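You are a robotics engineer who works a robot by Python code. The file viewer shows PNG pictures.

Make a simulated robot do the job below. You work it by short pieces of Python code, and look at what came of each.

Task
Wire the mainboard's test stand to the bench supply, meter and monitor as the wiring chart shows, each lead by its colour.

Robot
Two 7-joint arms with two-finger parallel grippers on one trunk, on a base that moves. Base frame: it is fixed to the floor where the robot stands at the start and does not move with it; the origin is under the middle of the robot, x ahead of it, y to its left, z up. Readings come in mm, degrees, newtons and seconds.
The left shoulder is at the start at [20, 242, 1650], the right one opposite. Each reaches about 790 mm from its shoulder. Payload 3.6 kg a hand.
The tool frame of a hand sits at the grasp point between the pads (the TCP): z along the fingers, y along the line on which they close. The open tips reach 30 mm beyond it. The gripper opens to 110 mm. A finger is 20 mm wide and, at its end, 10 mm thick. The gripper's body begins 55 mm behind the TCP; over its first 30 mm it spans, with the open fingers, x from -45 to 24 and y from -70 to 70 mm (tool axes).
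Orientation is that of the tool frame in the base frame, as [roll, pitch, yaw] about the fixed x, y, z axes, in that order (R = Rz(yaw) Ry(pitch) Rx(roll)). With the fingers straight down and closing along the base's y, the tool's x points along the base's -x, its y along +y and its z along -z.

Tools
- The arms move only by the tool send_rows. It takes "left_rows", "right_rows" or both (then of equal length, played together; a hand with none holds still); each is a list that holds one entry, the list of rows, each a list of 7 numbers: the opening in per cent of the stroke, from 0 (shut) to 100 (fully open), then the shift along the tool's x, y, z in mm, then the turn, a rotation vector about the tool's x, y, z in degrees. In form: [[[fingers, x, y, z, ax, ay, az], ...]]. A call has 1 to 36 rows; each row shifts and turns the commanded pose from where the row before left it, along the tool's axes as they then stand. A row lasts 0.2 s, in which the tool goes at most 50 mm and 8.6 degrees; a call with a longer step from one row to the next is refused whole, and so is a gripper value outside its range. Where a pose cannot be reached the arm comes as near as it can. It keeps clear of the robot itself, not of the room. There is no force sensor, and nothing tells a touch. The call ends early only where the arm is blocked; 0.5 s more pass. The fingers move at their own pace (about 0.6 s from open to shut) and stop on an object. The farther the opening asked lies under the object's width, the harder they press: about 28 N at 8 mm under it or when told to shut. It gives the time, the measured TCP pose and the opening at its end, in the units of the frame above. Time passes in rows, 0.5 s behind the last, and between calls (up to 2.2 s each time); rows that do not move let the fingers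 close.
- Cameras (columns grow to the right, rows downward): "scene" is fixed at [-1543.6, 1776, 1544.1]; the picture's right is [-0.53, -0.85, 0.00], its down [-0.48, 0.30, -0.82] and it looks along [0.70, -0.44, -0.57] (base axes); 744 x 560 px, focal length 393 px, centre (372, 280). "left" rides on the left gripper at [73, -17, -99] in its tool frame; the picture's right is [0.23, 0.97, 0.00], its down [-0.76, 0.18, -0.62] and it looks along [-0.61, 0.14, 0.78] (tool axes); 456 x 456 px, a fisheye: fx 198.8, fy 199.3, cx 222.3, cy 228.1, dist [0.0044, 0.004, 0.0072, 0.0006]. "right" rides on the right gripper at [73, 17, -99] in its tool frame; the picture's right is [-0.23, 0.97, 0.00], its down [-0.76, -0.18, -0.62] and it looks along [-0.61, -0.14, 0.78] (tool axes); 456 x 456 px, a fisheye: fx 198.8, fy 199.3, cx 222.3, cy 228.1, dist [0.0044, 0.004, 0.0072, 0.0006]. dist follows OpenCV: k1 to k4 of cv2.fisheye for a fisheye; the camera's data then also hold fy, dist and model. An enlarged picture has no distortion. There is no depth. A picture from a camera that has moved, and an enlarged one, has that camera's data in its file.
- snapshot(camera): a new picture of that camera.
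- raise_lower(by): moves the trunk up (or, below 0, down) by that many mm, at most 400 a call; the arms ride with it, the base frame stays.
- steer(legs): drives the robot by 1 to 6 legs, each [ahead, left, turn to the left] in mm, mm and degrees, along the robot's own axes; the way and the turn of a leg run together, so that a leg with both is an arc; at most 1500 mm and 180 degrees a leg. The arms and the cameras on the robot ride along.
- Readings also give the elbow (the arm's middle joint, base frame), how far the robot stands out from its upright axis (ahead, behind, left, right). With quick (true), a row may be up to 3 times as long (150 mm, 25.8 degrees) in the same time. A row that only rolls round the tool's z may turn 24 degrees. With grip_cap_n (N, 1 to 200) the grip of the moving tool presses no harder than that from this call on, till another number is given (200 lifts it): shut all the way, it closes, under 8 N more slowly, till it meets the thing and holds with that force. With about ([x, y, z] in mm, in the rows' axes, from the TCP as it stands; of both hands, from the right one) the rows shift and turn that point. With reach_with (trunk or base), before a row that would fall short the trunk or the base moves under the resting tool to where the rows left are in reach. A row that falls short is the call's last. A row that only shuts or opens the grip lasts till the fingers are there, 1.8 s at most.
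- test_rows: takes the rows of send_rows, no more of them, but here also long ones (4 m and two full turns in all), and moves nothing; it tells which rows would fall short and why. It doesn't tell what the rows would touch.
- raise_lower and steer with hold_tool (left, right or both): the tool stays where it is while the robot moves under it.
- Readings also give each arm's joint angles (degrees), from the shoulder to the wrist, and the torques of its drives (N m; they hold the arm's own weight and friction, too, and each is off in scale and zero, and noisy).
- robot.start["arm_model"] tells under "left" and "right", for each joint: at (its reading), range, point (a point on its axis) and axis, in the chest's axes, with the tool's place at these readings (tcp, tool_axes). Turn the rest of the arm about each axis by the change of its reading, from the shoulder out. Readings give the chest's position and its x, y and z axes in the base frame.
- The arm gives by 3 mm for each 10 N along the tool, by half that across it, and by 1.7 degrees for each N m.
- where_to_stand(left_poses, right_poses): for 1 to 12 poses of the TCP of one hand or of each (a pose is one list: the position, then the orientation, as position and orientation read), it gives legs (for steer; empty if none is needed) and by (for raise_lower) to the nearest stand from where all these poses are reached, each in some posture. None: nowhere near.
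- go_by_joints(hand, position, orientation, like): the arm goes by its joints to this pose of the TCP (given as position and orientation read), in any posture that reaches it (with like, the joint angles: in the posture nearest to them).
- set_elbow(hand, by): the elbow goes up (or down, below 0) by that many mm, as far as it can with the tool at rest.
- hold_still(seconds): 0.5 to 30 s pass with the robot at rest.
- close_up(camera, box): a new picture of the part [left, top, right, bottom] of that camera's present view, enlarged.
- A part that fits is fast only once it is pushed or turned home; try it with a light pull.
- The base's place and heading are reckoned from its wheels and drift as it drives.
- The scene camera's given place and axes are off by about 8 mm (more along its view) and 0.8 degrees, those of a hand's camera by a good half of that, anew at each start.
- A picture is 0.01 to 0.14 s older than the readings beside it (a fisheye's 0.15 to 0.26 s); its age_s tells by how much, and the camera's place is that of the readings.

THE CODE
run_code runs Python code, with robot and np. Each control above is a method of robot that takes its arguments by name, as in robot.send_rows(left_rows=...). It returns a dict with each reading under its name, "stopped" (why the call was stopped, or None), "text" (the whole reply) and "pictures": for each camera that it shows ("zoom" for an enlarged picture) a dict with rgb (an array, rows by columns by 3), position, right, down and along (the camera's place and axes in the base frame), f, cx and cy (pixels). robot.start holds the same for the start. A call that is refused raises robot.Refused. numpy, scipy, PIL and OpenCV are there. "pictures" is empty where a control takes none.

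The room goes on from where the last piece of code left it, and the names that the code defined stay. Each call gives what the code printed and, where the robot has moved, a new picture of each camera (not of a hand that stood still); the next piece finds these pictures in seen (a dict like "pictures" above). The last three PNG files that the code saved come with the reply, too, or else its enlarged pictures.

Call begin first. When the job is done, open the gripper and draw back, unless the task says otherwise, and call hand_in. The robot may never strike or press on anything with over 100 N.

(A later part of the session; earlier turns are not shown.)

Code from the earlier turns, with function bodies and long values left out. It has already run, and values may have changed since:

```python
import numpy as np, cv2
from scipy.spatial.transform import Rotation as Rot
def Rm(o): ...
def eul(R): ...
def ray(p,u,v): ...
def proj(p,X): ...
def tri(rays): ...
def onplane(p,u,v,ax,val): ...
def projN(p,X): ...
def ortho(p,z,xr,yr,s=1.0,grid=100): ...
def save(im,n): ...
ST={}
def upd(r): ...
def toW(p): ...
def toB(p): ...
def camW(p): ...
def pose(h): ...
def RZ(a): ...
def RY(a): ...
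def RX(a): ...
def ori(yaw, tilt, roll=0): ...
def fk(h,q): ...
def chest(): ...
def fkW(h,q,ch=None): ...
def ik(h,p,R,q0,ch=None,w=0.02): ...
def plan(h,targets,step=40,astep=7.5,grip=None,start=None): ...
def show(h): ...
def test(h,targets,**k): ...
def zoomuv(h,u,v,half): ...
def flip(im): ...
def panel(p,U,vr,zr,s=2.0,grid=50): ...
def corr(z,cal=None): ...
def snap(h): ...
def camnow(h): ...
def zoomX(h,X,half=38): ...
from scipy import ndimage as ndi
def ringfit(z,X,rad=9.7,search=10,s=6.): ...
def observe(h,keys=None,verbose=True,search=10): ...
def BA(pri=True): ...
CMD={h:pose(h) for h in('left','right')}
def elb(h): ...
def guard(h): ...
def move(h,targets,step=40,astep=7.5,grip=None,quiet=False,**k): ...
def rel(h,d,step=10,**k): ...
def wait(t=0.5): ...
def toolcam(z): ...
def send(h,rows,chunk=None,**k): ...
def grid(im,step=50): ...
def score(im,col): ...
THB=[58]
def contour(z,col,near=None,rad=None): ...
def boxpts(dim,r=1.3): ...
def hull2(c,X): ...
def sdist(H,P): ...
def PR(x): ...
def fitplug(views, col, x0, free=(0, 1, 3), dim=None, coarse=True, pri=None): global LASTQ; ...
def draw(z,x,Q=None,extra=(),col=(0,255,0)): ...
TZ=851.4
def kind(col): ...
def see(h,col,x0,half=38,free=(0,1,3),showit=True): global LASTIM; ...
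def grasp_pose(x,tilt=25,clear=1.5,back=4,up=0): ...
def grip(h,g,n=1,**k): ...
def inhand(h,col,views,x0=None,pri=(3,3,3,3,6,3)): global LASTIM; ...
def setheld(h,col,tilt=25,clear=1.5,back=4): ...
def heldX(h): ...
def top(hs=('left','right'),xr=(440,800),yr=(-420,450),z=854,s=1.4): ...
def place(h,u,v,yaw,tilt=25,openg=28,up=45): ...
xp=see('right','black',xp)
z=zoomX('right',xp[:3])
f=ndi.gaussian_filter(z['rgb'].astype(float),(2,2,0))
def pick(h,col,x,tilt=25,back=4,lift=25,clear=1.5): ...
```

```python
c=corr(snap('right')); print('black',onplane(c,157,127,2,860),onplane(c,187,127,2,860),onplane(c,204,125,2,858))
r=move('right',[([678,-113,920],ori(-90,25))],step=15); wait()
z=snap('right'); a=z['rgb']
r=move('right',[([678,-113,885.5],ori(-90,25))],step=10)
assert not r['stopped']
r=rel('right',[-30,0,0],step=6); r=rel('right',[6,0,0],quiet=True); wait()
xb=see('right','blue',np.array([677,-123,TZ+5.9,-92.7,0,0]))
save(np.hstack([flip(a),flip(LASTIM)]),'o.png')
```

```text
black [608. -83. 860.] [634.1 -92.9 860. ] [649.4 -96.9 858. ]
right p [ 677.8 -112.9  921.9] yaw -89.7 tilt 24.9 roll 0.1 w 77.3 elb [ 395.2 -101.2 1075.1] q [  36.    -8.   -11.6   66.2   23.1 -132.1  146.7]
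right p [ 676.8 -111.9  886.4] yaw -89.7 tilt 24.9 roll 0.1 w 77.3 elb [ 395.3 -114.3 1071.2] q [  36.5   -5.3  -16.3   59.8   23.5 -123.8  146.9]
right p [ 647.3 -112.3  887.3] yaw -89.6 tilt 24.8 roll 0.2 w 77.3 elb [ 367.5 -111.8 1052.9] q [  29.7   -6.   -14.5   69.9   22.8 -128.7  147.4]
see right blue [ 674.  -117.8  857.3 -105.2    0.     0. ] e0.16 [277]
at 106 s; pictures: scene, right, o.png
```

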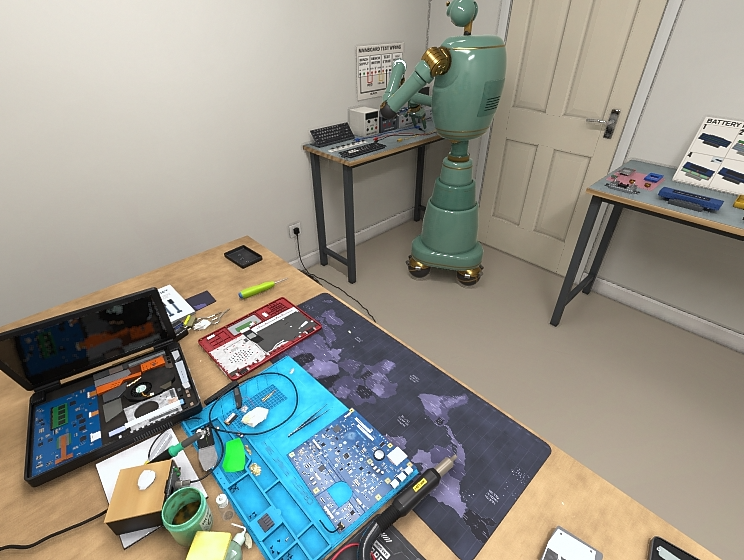

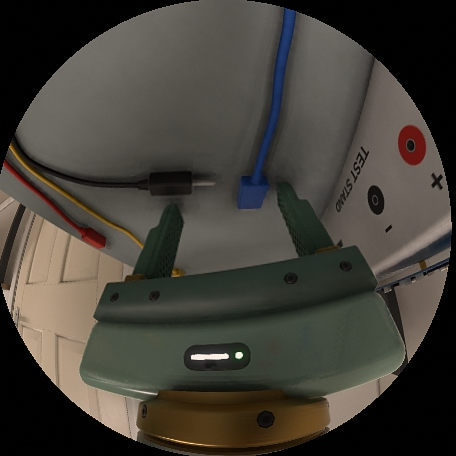

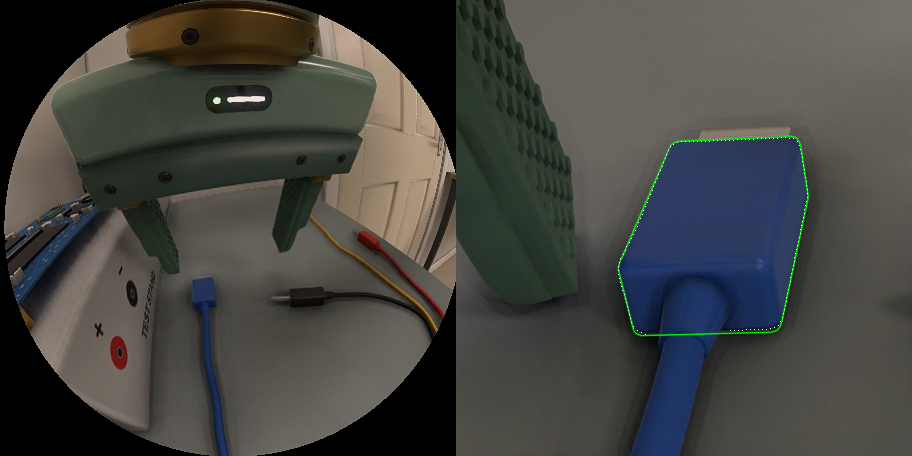

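```python
def pick(h,col,x,tilt=25,back=4,lift=25,clear=1.5,yaw=None):
    def gp(x,up=0):
        y=x.copy()
        if yaw is not None: y[3]=yaw
        return grasp_pose(y,tilt,clear,back,up)
    move(h,gp(x,4),step=12,quiet=True); wait()
    x=see(h,col,x); a=LASTIM
    p,R=gp(x); d=p-pose(h)[0]; d[2]=p[2]-CMD[h][0][2]-0.5*(pose(h)[0][2]-CMD[h][0][2]); print('corr',d)
    assert np.linalg.norm(d[:2])<8
    move(h,(CMD[h][0]+d,R),step=5); grip(h,0); print('width',ST[h+'_grip_width'])
    rel(h,[0,0,lift],quiet=True); wait(); setheld(h,col,tilt,clear,back)
    z=zoomX(h,heldX(h)); x=inhand(h,col,[z]); save(np.hstack([flip(a),LASTIM]),'o.png'); return x
r=rel('right',[0,0,25],quiet=True)
y=xb.copy(); y[3]=-97
r=move('right',grasp_pose(y,up=25),grip=32)
x=pick('right','blue',xb,yaw=-97)
```

```text
right p [ 672.8 -106.1  909.9] yaw -96.8 tilt 24.9 roll 0.1 w 34.9 elb [ 400.8  -99.4 1079. ] q [  37.3   -9.1  -10.5   61.5   22.7 -132.   154.4]
see right blue [ 674.2 -119.8  857.3 -105.1    0.     0. ] e0.15 [264]
corr [ 2.  -2.9 -4.9]
right p [ 676.8 -109.2  883.8] yaw -96.8 tilt 24.9 roll 0.1 w 34.9 elb [ 406.2 -104.9 1080.8] q [  38.6   -7.5  -13.2   55.    21.7 -124.3  153.1]
width 18.9
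inhand [ 674.78 -119.42  883.26  -95.6     0.65   -0.07] tool [ 1.04  0.06 28.11] [ 1.15  0.55 -0.16] e0.08 [135]
at 113 s; pictures: scene, right, o.png
```

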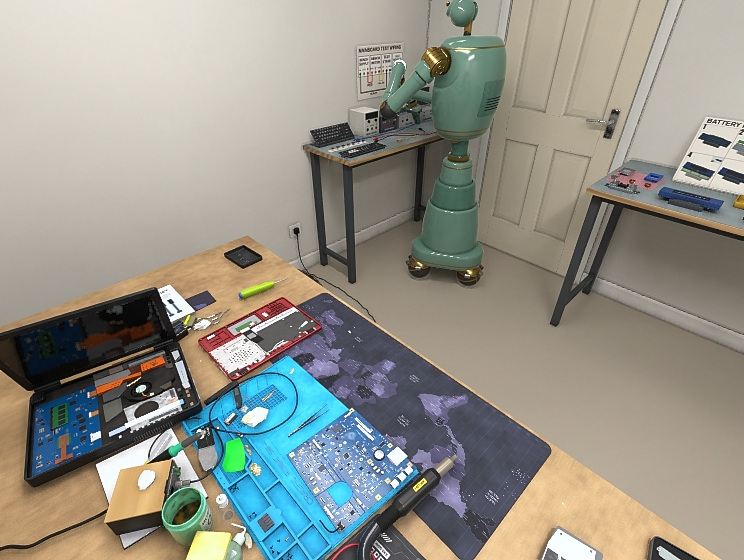

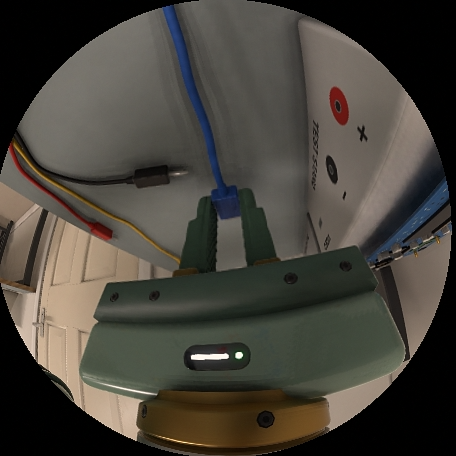

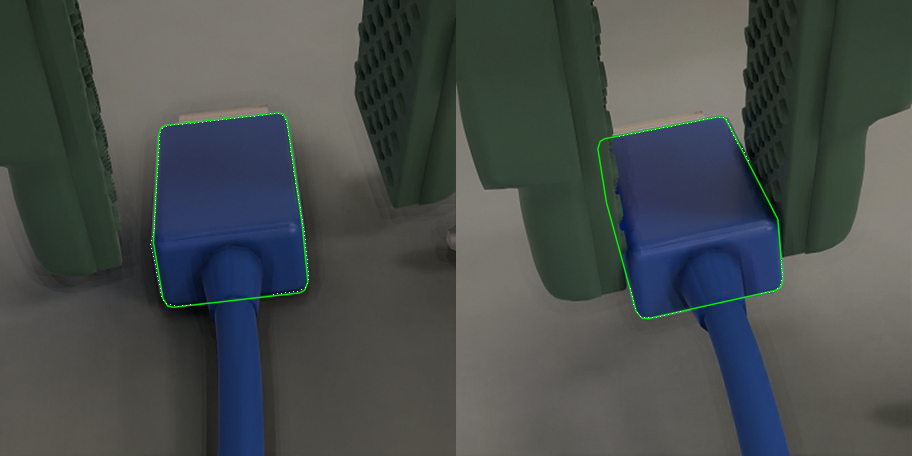

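```python
r=move('left',([540,260,1060],ori(-25,20)))
r=move('right',[([672,-150,940],ori(-90,25)),([672,-290,980],ori(-90,25))],step=15); wait()
a=top(('left',))
r=move('right',[([665,-290,1080],ori(-90,35))],step=15); wait()
save(np.vstack([a,top(('left',))]),'o.png')
```

```text
left p [ 540.3  259.9 1058.4] yaw -25.1 tilt 20.0 roll -0.2 w 110.0 elb [ 341.2  493.1 1086.1] q [  29.2   33.9  -34.   133.4   94.3 -138.4   83.8]
right p [ 671.8 -288.9  979.3] yaw -89.9 tilt 25.1 roll 0.3 w 18.9 elb [ 392.5 -199.6 1069.7] q [  35.2    8.     0.7   80.3   34.3 -140.1  132.1]
right p [ 664.7 -289.8 1080.9] yaw -89.8 tilt 34.9 roll -0.0 w 18.9 elb [ 420.7 -144.8 1086. ] q [  40.9   -2.3    8.1   89.8   16.7 -151.7  123. ]
at 120 s; pictures: scene, right, left, o.png
```

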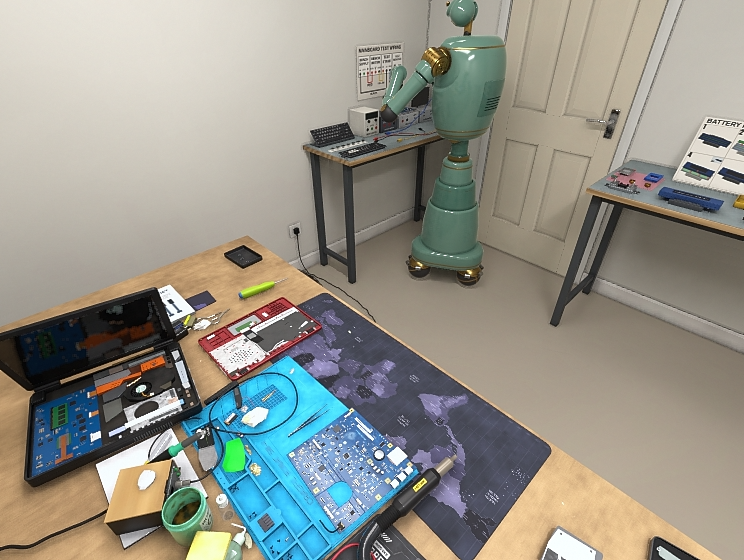

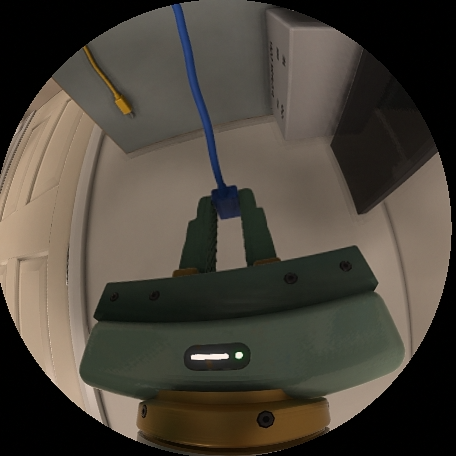

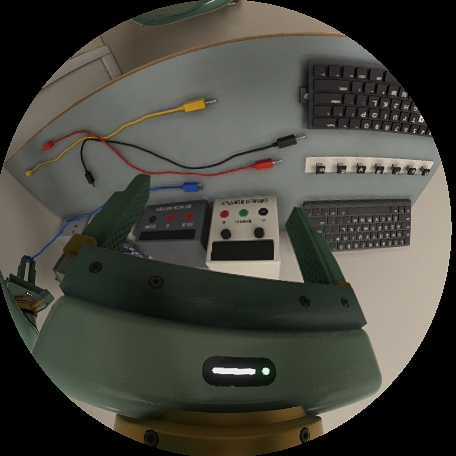

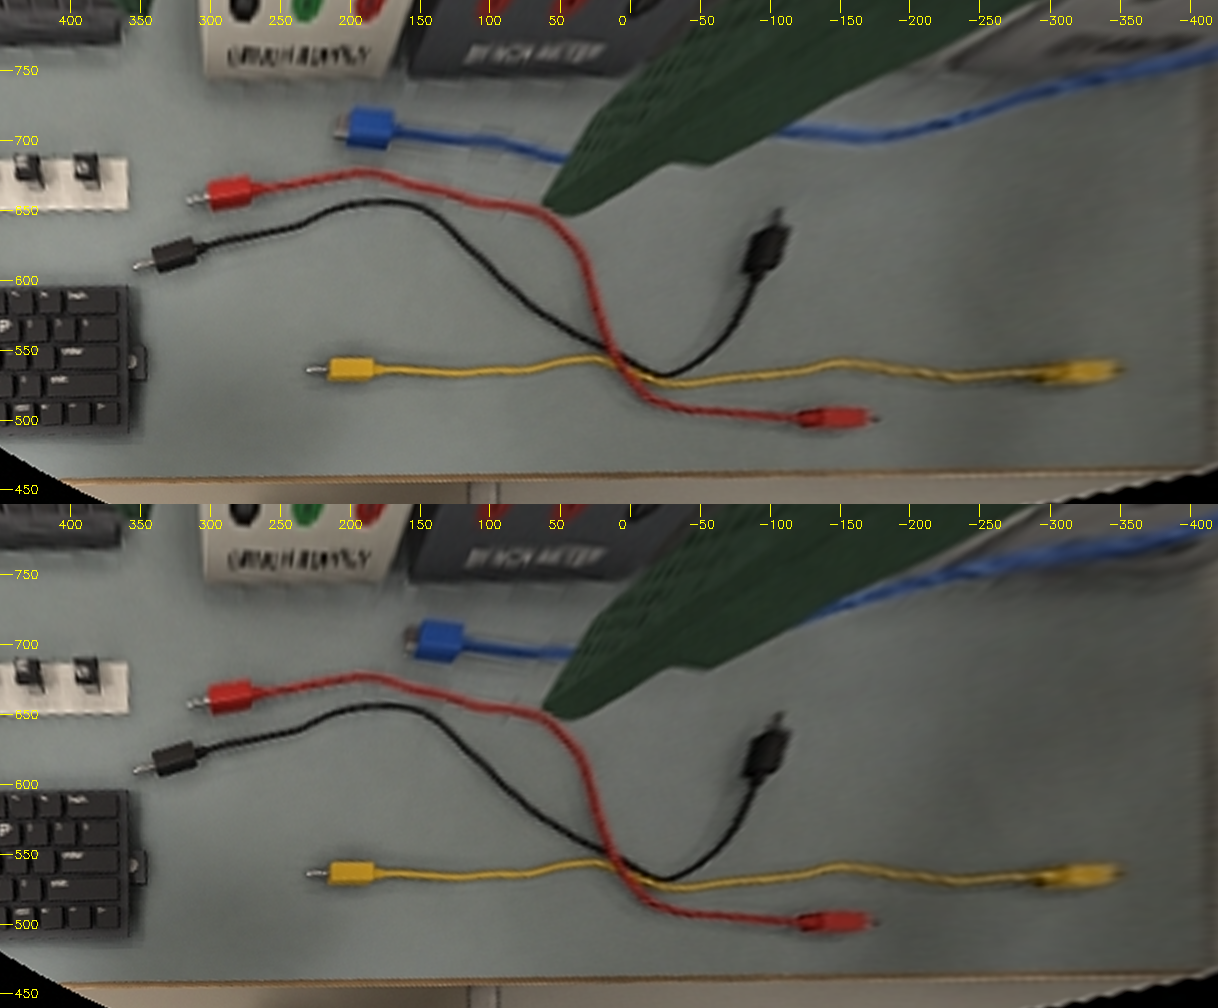

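```python
def trunk(by):
    p0={h:pose(h)[0] for h in CMD}
    r=upd(robot.raise_lower(by=by))
    for h in CMD: CMD[h]=(CMD[h][0]+np.array([0,0,by]),CMD[h][1]); print(h,pose(h)[0]-CMD[h][0])
    if r['stopped']: print(r['stopped'])
    return r
r=move('right',[([620,-290,1080],ori(-95,40))],step=15)
trunk(140); wait()
save(top(('left',)),'o.png')
```

```text
right p [ 617.5 -290.1 1080.7] yaw -94.9 tilt 39.9 roll 0.2 w 18.9 elb [ 391.7 -117.5 1068.7] q [  34.8   -7.3   10.2   99.4    3.3 -149.9  118.7]
left [ 2.4 -0.3 -1.7]
right [-0.2 -0.   0.8]
at 125 s; pictures: scene, right, left, o.png
```

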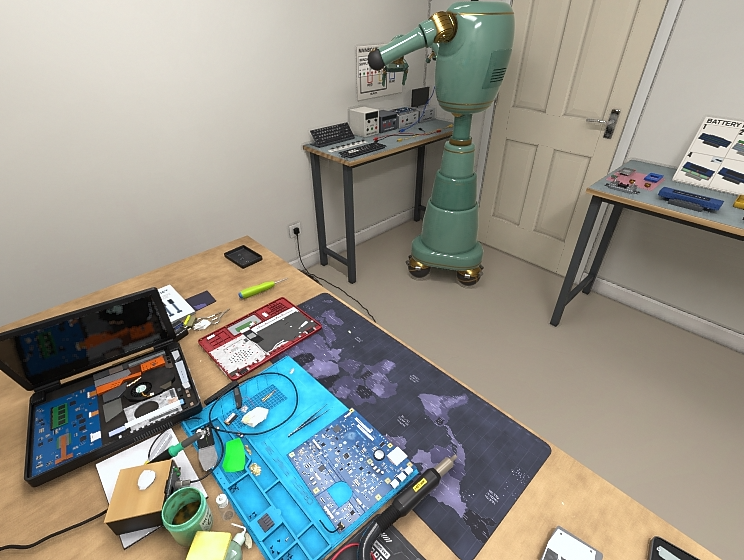

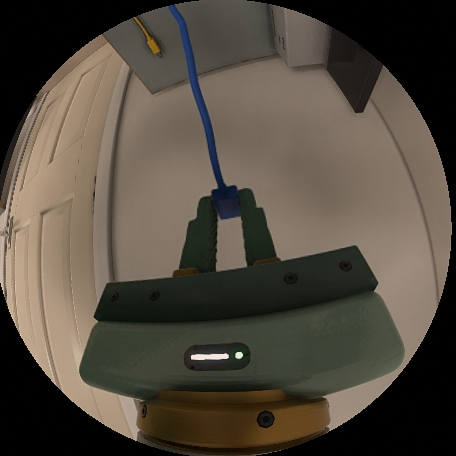

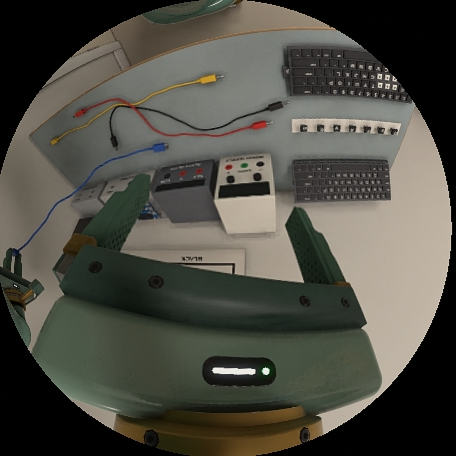

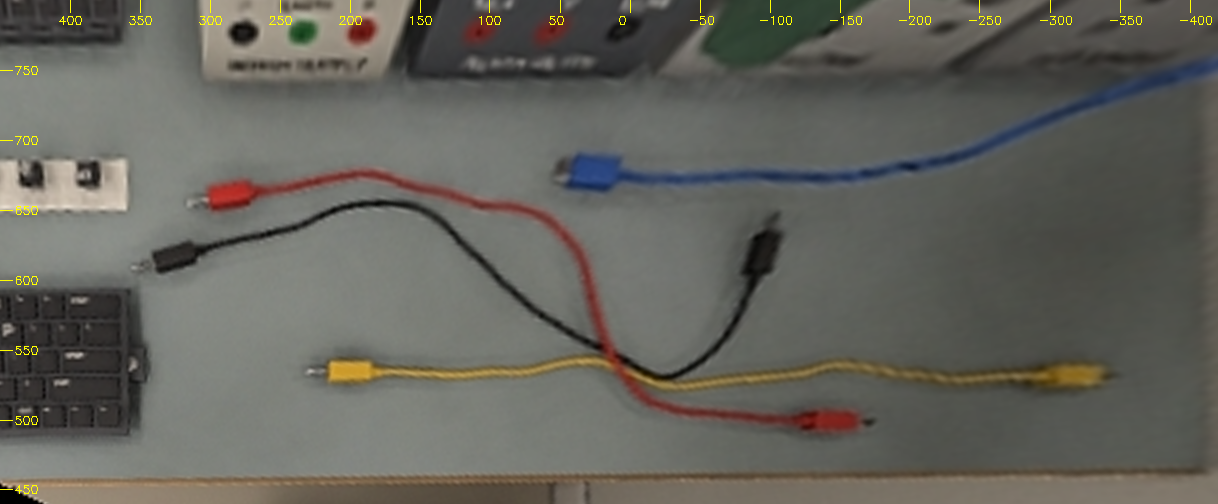

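```python
r=rel('right',[0,0,25],step=12)
r=move('right',[([600,-275,1235],ori(-45,30))],step=15)
trunk(-140); wait(); show('right'); print(ST['stands out'])
a=top(('left',))
r=move('right',[([600,-280,1020],ori(-20,25))],step=15); wait(); print(ST['stands out'])
save(np.vstack([a,top(('left',))]),'o.png')
```

```text
right p [ 619.8 -290.2 1245.4] yaw -94.8 tilt 39.8 roll 0.1 w 18.9 elb [ 395.7 -112.8 1224.8] q [  37.5   -7.7   11.    96.     2.6 -151.3  118.1]
right p [ 599.  -275.2 1236.4] yaw -44.8 tilt 29.9 roll 0.2 w 18.9 elb [ 350.1 -134.9 1192.1] q [  26.3   -3.9   14.   119.7   36.2 -151.6   77. ]
left [ 0.6  0.2 -1.1]
right [-0.8 -0.5  1.6]
right p [ 599.2 -275.3 1096.8] yaw -44.8 tilt 30.0 roll 0.3 w 18.9 elb [ 360.2 -130.6 1044.1] q [  27.3   -5.5   15.2  123.5   36.7 -153.8   76.4]
[469.0, 311.0, 540.0, 401.0]
right p [ 599.1 -280.  1020. ] yaw -19.7 tilt 25.1 roll 0.2 w 18.9 elb [ 299.3 -196.7 1022.4] q [  15.2    7.    15.6  118.8   53.7 -136.8   56.4]
[460.0, 311.0, 540.0, 424.0]
at 133 s; pictures: scene, right, left, o.png
```

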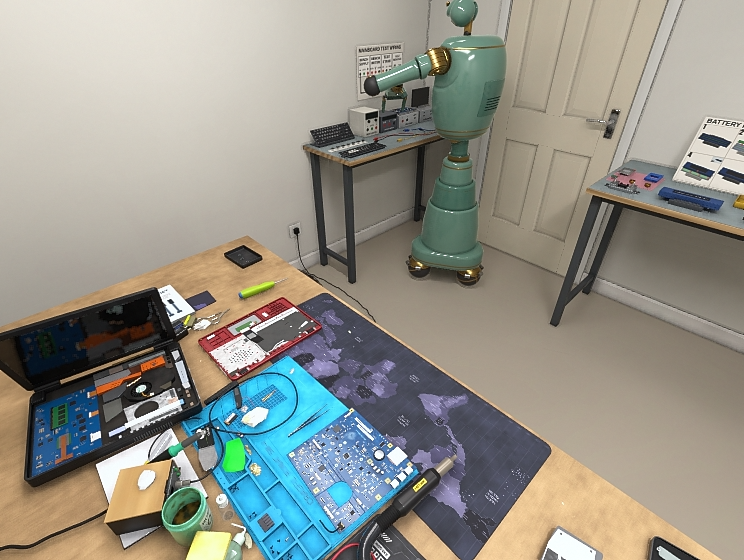

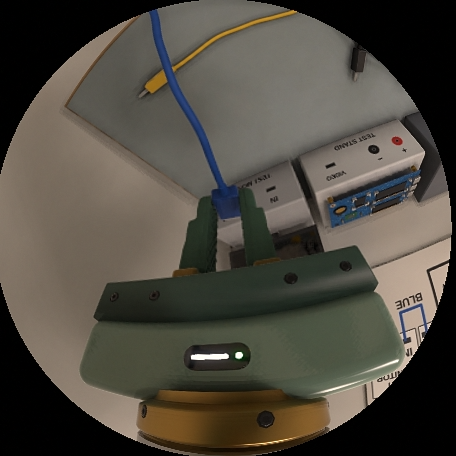

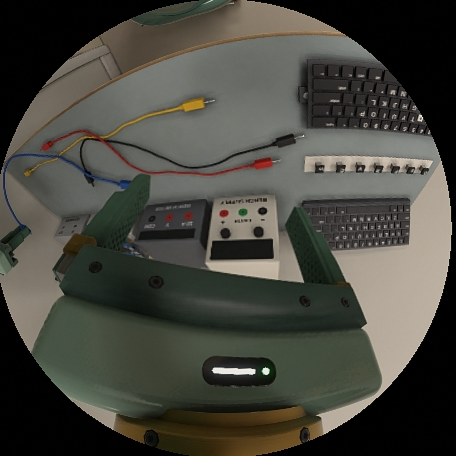

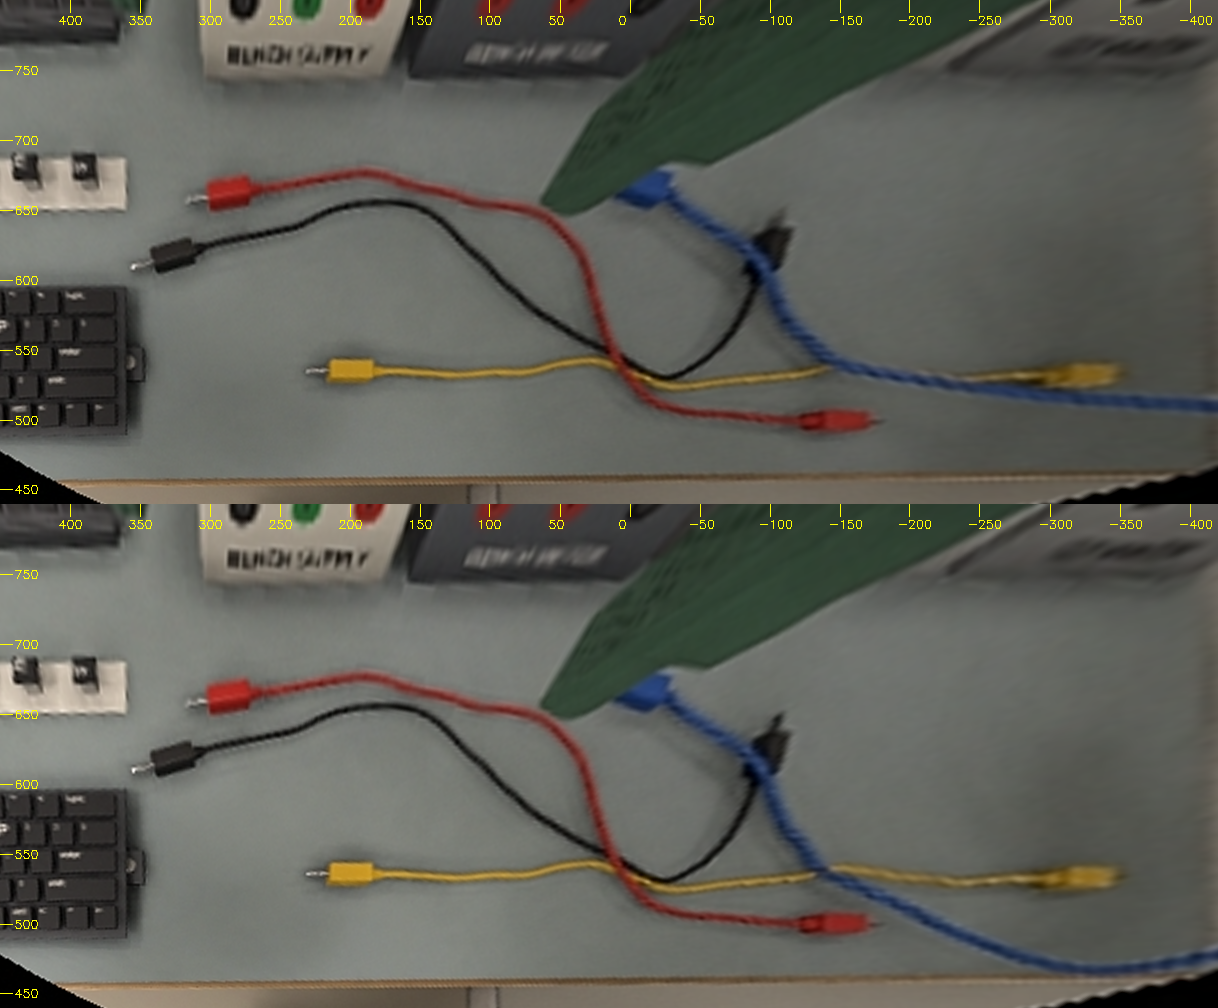

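```python
r=move('right',[([640,-268,975],ori(0,25))],step=15); wait(); print(ST['stands out'])
zA=zoomX('right',[748,-268,897],45)
print(test('left',([660,-10,1000],ori(-85,45))))
r=move('left',[([600,150,1040],ori(-60,35)),([660,0,1000],ori(-85,45))]); wait()
zB=zoomX('left',[748,-268,897],38)
save(np.hstack([flip(zA['rgb']),flip(zB['rgb']),panel(corr(zA),748,(-306,-230),(859,935),6,10)]),'o.png')
```

```text
right p [ 639.4 -267.5  975.3] yaw 0.4 tilt 25.0 roll -0.2 w 18.9 elb [ 296.3 -235.5 1031.1] q [  15.4   15.3    9.1  106.    56.  -116.8   34.5]
[496.0, 311.0, 540.0, 417.0]
every row is in reach
left p [660.2  -1.5 998.1] yaw -84.8 tilt 44.8 roll -0.2 w 110.0 elb [ 464.2  355.2 1144.6] q [ 57.8   9.3 -68.4  71.8  95.3 -62.8 -21. ]
at 138 s; pictures: scene, right, left, o.png
```

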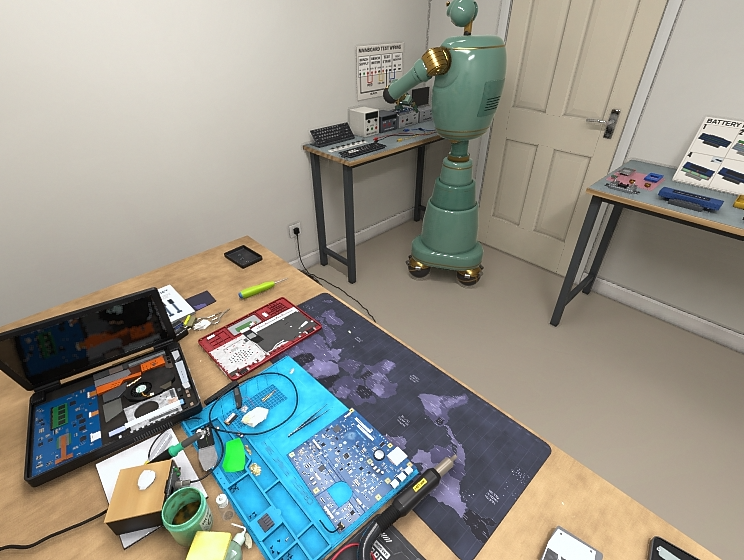

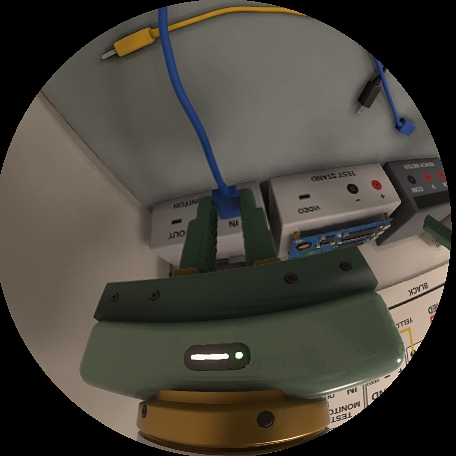

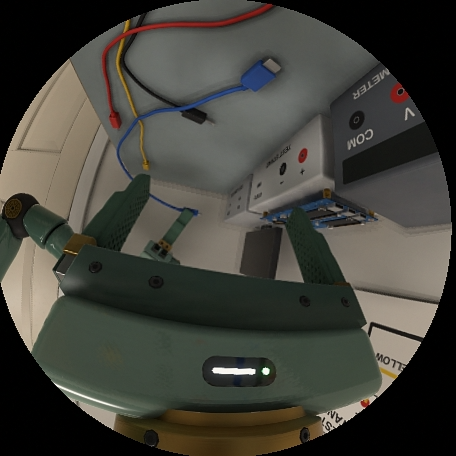

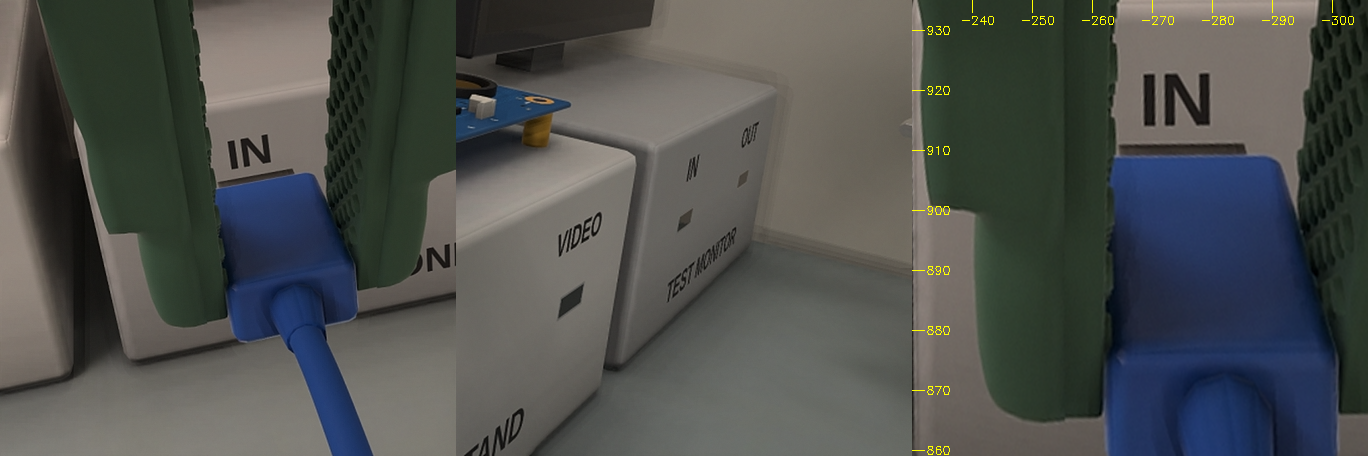

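```python
r=move('right',[([665,-274,925],ori(0,25))],step=15); wait(); print(ST['stands out'])
def slotfit(z,X,s=8.,H=16,thr=0.72):
    c=corr(z); im=panel(c,X[0],(X[1]-H,X[1]+H),(X[2]-H*.6,X[2]+H*.6),s,0)
    g=ndi.gaussian_filter(im.astype(float).mean(-1),1.5); bg=np.median(g)
    lab,n=ndi.label(g<bg*thr); best=None
    for i in range(1,n+1):
        m=lab==i
        if 40<m.sum()/s/s<160:
            cy,cx=ndi.center_of_mass(m); d=np.hypot(cx-H*s,cy-H*.6*s)
            if best is None or d<best[0]: best=(d,m)
    if best is None: return None,im
    m=ndi.binary_fill_holes(best[1]); cy,cx=ndi.center_of_mass(m); ys,xs=np.nonzero(m)
    ang=np.degrees(0.5*np.arctan2(2*np.mean((xs-cx)*(ys-cy)),np.var(xs)-np.var(ys)))
    Y=np.array([X[0],X[1]+H-cx/s,X[2]+H*.6-cy/s])
    print('slot',Y,'w %.1f h %.1f ang %.1f'%(np.std(xs)*12**.5/s,np.std(ys)*12**.5/s,ang))
    return proj(c,Y),im
IN=np.array([748.5,-274,897.5]); VID=np.array([747.8,-170,897.5])
zA=zoomX('right',IN+[-10,0,0],38); zC=zoomX('right',VID,38); zB=zoomX('left',IN+[-25,0,0],38)
ims=[]
for X,zz in((IN,(zA,zB)),(VID,(zC,zB))):
    rs=[]
    for z in zz:
        uv,im=slotfit(z,X,thr=0.8); ims.append(im)
        if uv is not None: rs.append(ray(corr(z),*uv))
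    if len(rs)==2: print(tri(rs))
x=inhand('right','blue',[zA]); a=LASTIM
save(np.hstack([a,flip(draw(zB,x))]),'o.png'); save(np.hstack(ims),'p.png')
```

```text
right p [ 663.9 -275.3  925.8] yaw 0.2 tilt 25.4 roll 0.1 w 18.9 elb [ 303.9 -241.9 1031.6] q [  16.8   16.6    6.    93.3   48.8 -100.2   26. ]
[566.0, 311.0, 340.0, 424.0]
slot [ 747.8 -172.4  896.5] w 16.2 h 6.4 ang -1.1
slot [ 747.8 -161.7  899.1] w 15.2 h 6.1 ang -1.5
(array([ 751.4, -170.9,  895.1]), [0.2, 0.2])
inhand [ 674.91 -274.4   901.07    0.47   -0.86    0.02] tool [ 0.32  0.91 27.29] [ 0.19 -0.66 -0.16] e0.10 [71]
at 140 s; pictures: scene, right, o.png, p.png
```

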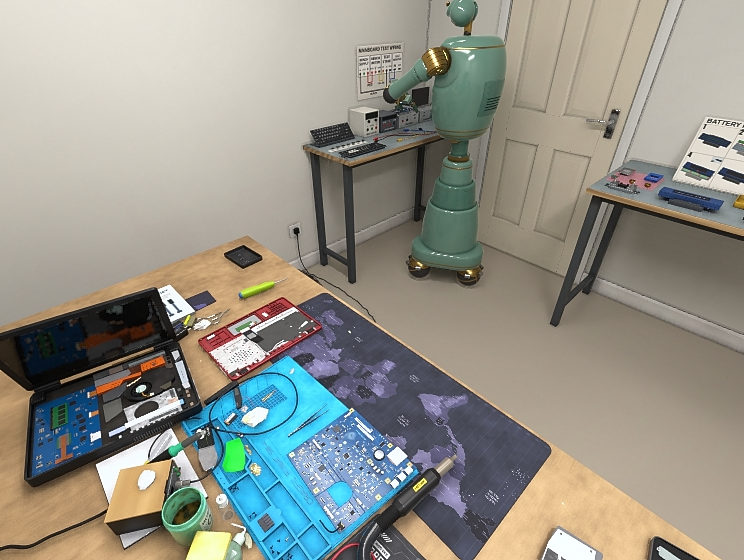

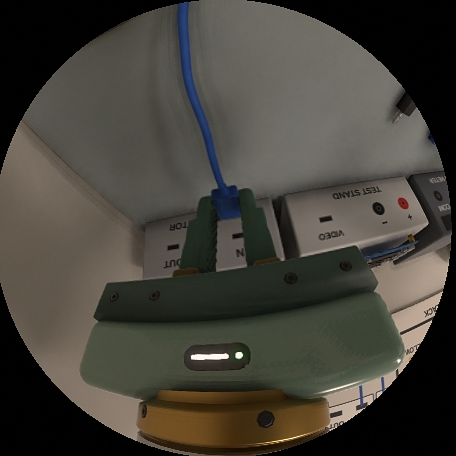

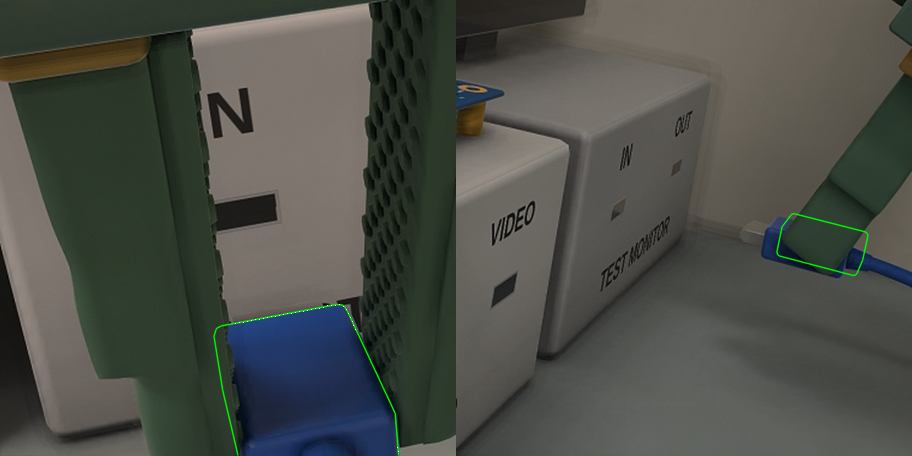

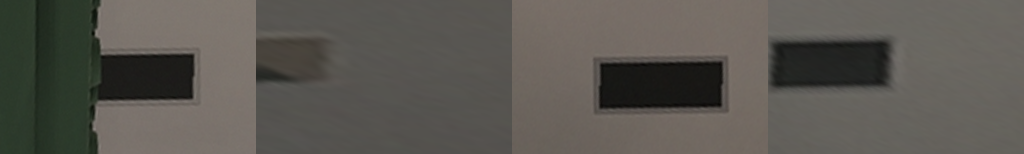

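```python
IN=np.array([748.5,-274.6,897.5])
r=rel('right',[40,0,-3]); wait()
zA=zoomX('right',IN+[-25,0,0],38); zB=zoomX('left',IN+[-15,0,0],38)
x=inhand('right','blue',[zA]); a=LASTIM
def crop(z,X,half=60,k=4,pts=()):
    c=corr(z); u,v=proj(c,X); u0=int(u)-half; v0=int(v)-half
    M=np.array([[-k,0,k*(u0+2*half)],[0,-k,k*(v0+2*half)]],float)
    im=cv2.warpAffine(z['rgb'],M,(2*half*k,2*half*k),flags=cv2.INTER_CUBIC)
    im=np.clip(im.astype(float)*min(2.0,150/np.percentile(im,90)),0,255).astype('u1')
    for P in pts:
        q=M@np.r_[proj(c,P),1]; cv2.drawMarker(im,(int(round(q[0])),int(round(q[1]))),(255,0,255),cv2.MARKER_CROSS,7,1)
    z['M']=M
    return grid(im)
def uncrop(z,x,y): M=z['M']; return ((x-M[0,2])/M[0,0],(y-M[1,2])/M[1,1])
save(np.hstack([crop(zA,IN+[-8,0,0],100,3,[IN]),crop(zB,IN+[-10,0,0],60,5,[IN])]),'o.png'); save(a,'p.png')
```

```text
right p [ 704.2 -276.2  922.3] yaw 0.3 tilt 25.2 roll 0.2 w 18.9 elb [ 337.2 -243.6 1049.7] q [ 24.3  16.6   3.3  82.5  46.2 -95.4  23.3]
inhand [ 714.79 -273.55  896.58    0.73   -0.13    0.09] tool [ 1.24  2.   28.07] [ 0.45  0.07 -0.09] e0.09 [130]
at 142 s; pictures: scene, right, o.png, p.png
```

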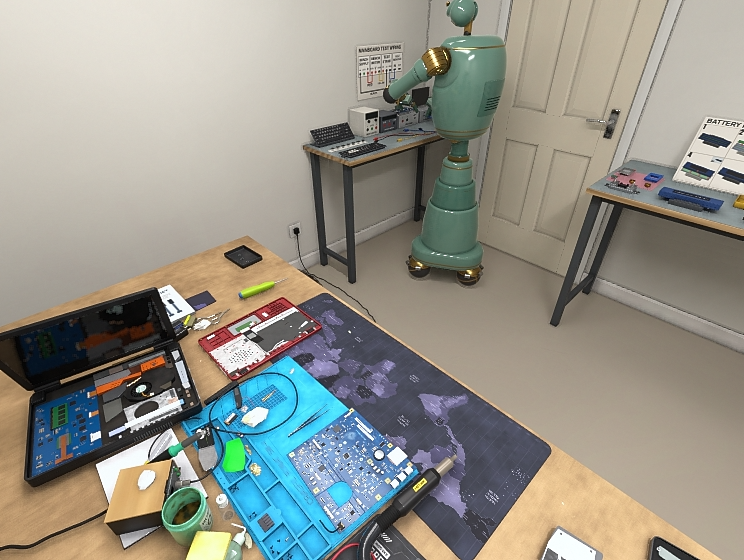

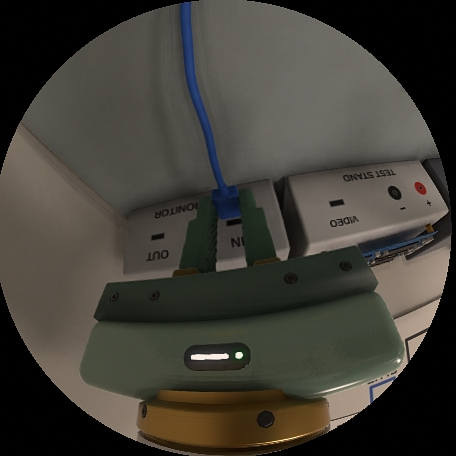

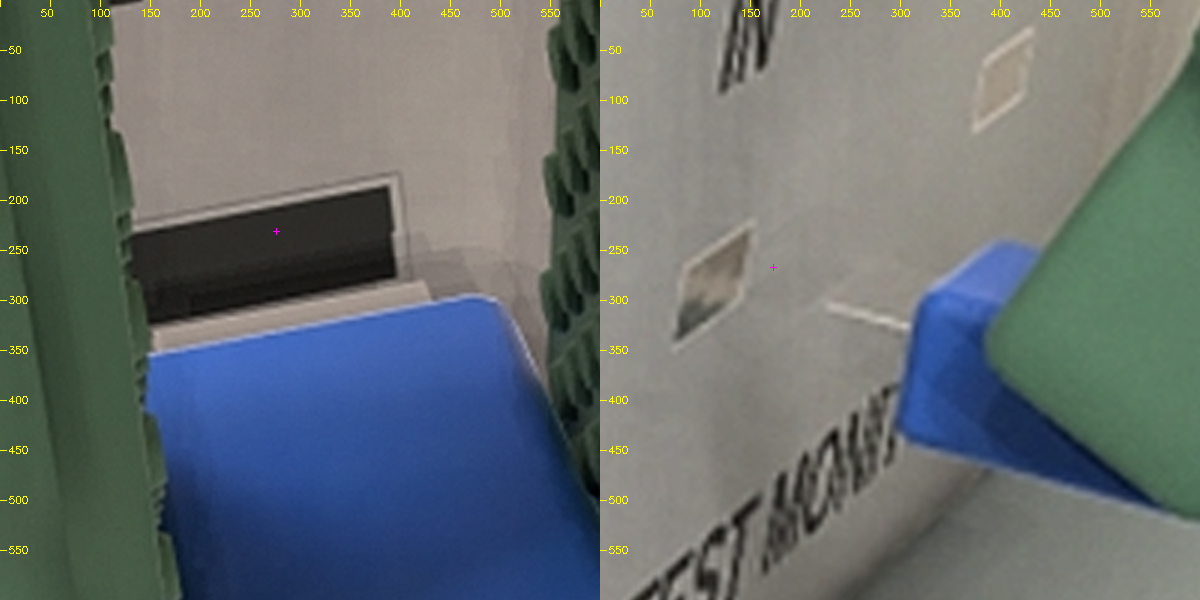

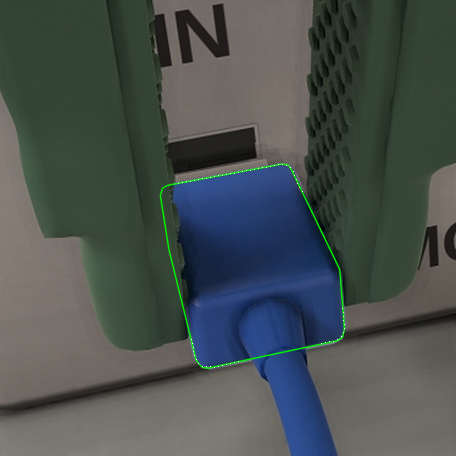

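```python
def align(z,X,uv):
    c=dict(corr(z)); c.pop('hand',None); o,d=ray(c,*uv); t=X-o; t/=np.linalg.norm(t)
    ax=np.cross(d,t); D=Rot.from_rotvec(ax/np.linalg.norm(ax)*np.arcsin(np.linalg.norm(ax))).as_matrix()
    for k in('right','down','along'): c[k]=D@c[k]
    return c
cA=corr(zA)
a1=onplane(cA,*uncrop(zA,390,185),0,748.5); a2=onplane(cA,*uncrop(zA,396,278),0,748.5); a3=onplane(cA,*uncrop(zA,133,233),0,748.5); print(a1,a2,a3)
S=np.array([748.5,(a1[1]+a2[1])/2+7.6,a1[2]-2.85]); print(S)
zB2=align(zB,S,uncrop(zB,114,284))
x2,e,n=fitplug([zA,zB2],'blue',x,free=range(6),pri=(3,3,3,3,6,3),coarse=False)
with np.printoptions(precision=2): print(x2,e,n); tip=x2[:3]+PR(x2)@np.array([14.65+9.5,0,0]); print(tip,S-tip)
print('tongue corner',tri([ray(cA,*uncrop(zA,424,282)),ray(zB2,*uncrop(zB,275,262))]), onplane(zB2,*uncrop(zB,226,304),1,x2[1]+6.8))
save(np.hstack([flip(draw(z,x2,q,[tip,S])) for z,q in zip([zA,zB2],LASTQ)]),'o.png')
```

```text
[ 748.5 -281.   899. ] [ 748.5 -280.8  893.4] [ 748.5 -267.   898.9]
[ 748.5 -273.3  896.2]
[ 715.75 -273.71  896.      0.74   -0.82    0.95   29.3    19.4    11.8 ] 0.18686768485888353 [130, 53]
[ 739.89 -273.39  896.35] [ 8.61  0.1  -0.15]
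tongue corner (array([ 738.4, -280.9,  898.5]), [0.2, 0.2]) [ 738.  -266.9  898.7]
at 142 s; pictures: o.png
```

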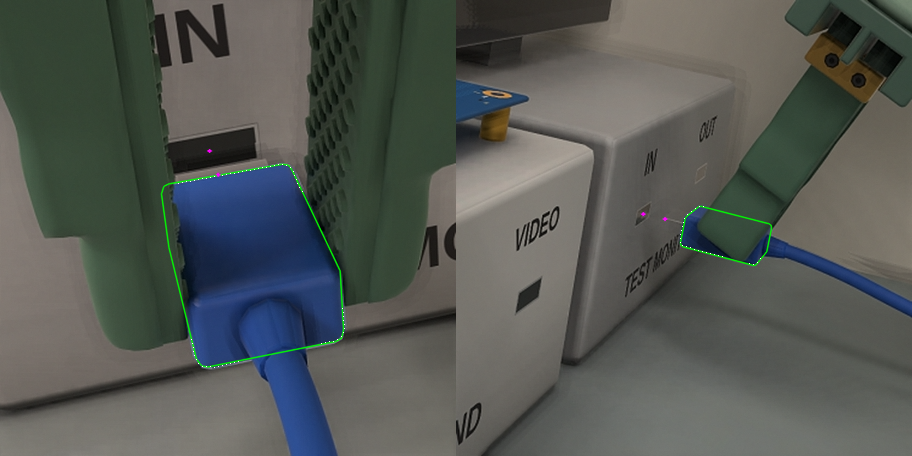

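```python
uvB=uncrop(zB,114,284)
def joint(h,col,S,xg,uvS,o,tipl,zA=None,zB=None):
    zA=zA or zoomX(h,S+[-22,0,0],38); zB=zB or zoomuv(o,*BOX[o],38)
    zB2=align(zB,S,uvS)
    x,e,n=fitplug([zA,zB2],col,xg,free=range(6),pri=(3,3,3,3,6,3),coarse=False)
    tip=x[:3]+PR(x)@np.array([x[6]/2+tipl,0,0]); face=x[:3]+PR(x)@np.array([x[6]/2,0,0])
    with np.printoptions(precision=2): print('plug',x[:6],'e%.2f'%e,n,'S-tip',S-tip,'face gap %.1f'%(S[0]-face[0]))
    return x,zA,zB,np.hstack([flip(draw(z,x,q,[tip,S])) for z,q in zip([zA,zB2],LASTQ)])
BOX={'left':proj(corr(camnow('left')),IN+[-15,0,0])}
r=rel('right',[6,0,0],step=3); wait()
xg=x2.copy(); xg[0]+=6
x2,zA,zB,im=joint('right','blue',S,xg,uvB,'left',9.5)
save(np.hstack([crop(zA,IN+[-8,0,0],100,3,[S]),crop(zB,IN+[-10,0,0],60,5,[IN])]),'o.png')
```

```text
right p [ 710.9 -274.   922.7] yaw 0.3 tilt 25.2 roll 0.3 w 18.9 elb [ 341.8 -238.6 1051.5] q [ 25.4  16.5   2.9  81.1  45.8 -94.9  23. ]
plug [ 722.4  -273.88  896.4     0.65   -0.22   -0.03] e0.14 [129, 52] S-tip [ 1.95  0.31 -0.3 ] face gap 11.4
at 143 s; pictures: scene, right, o.png
```

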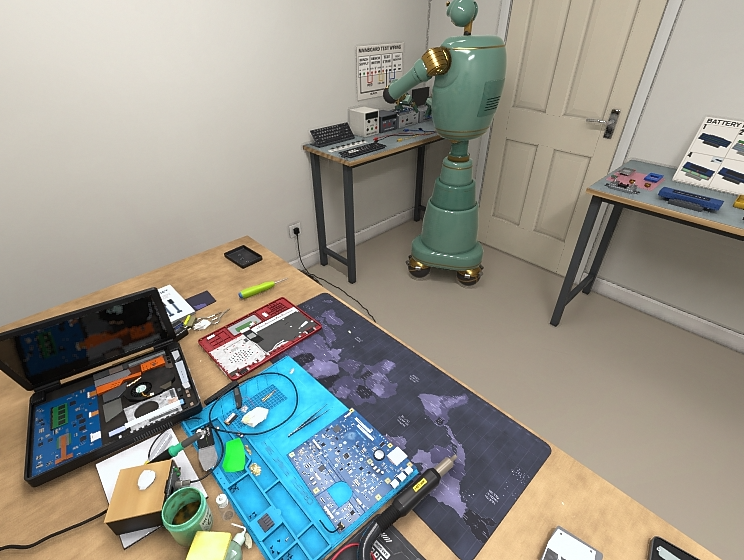

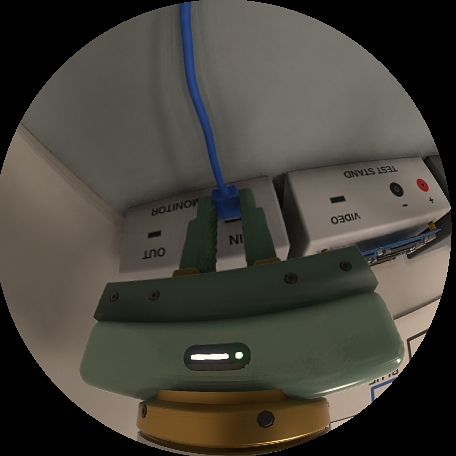

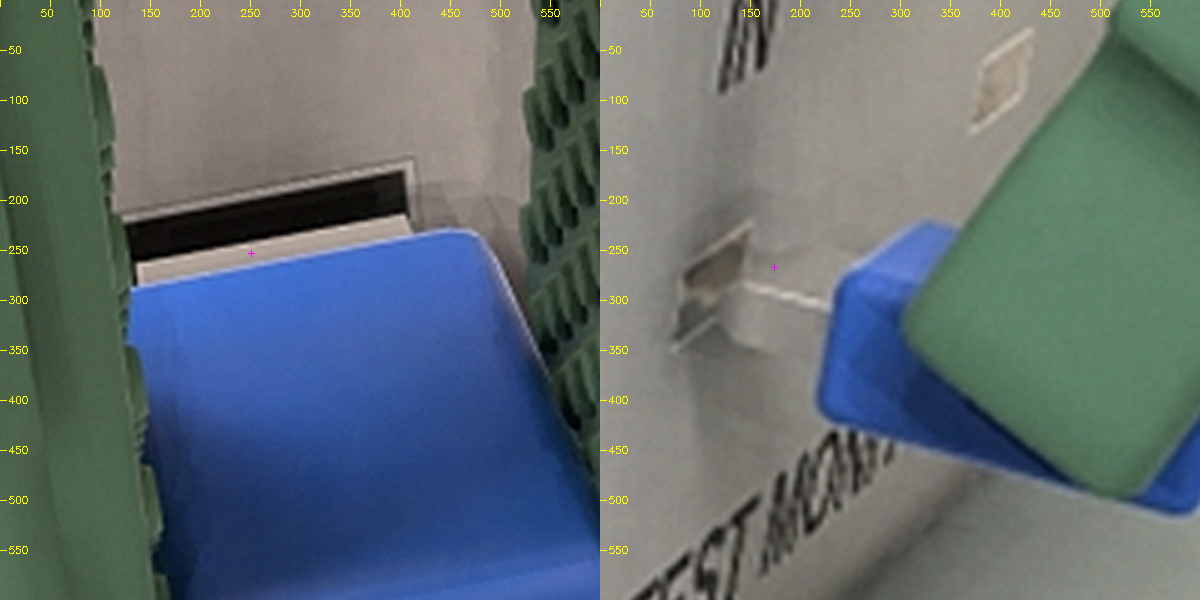

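```python
ims=[]
for d in (6,5):
    r=rel('right',[d,0,0],step=2); wait(); print(ST['right_joint torques'])
    xg=x2.copy(); xg[0]+=d
    x2,zA,zB,im=joint('right','blue',S,xg,uvB,'left',9.5)
    ims.append(np.hstack([crop(zA,IN+[-8,0,0],100,2),crop(zB,IN+[-10,0,0],50,4)]))
    if r['stopped'] or abs(x2[0]-xg[0])>3: break
save(np.vstack(ims),'o.png')
```

```text
right p [ 715.5 -273.3  921.7] yaw 0.2 tilt 25.0 roll 0.1 w 18.9 elb [ 350.1 -236.9 1052.5] q [ 26.7  16.4   2.4  79.2  45.3 -94.4  22.8]
[15.3, 3.97, 1.66, 5.94, 0.2, 0.88, -0.24]
plug [ 728.22 -273.76  895.9     0.34   -0.69   -1.3 ] e0.28 [132, 52] S-tip [-3.87  0.31  0.01] face gap 5.6
right p [ 718.7 -274.6  922. ] yaw 0.4 tilt 24.6 roll 0.2 w 18.9 elb [ 353.8 -237.8 1056. ] q [ 27.7  16.4   2.2  77.9  45.3 -94.4  22.5]
[18.03, 3.83, 1.62, 6.75, 0.08, 1.68, -0.24]
plug [ 730.97 -273.56  895.      0.85   -1.59    0.97] e0.21 [130, 53] S-tip [-6.61 -0.1   0.53] face gap 2.9
at 146 s; pictures: scene, right, o.png
```

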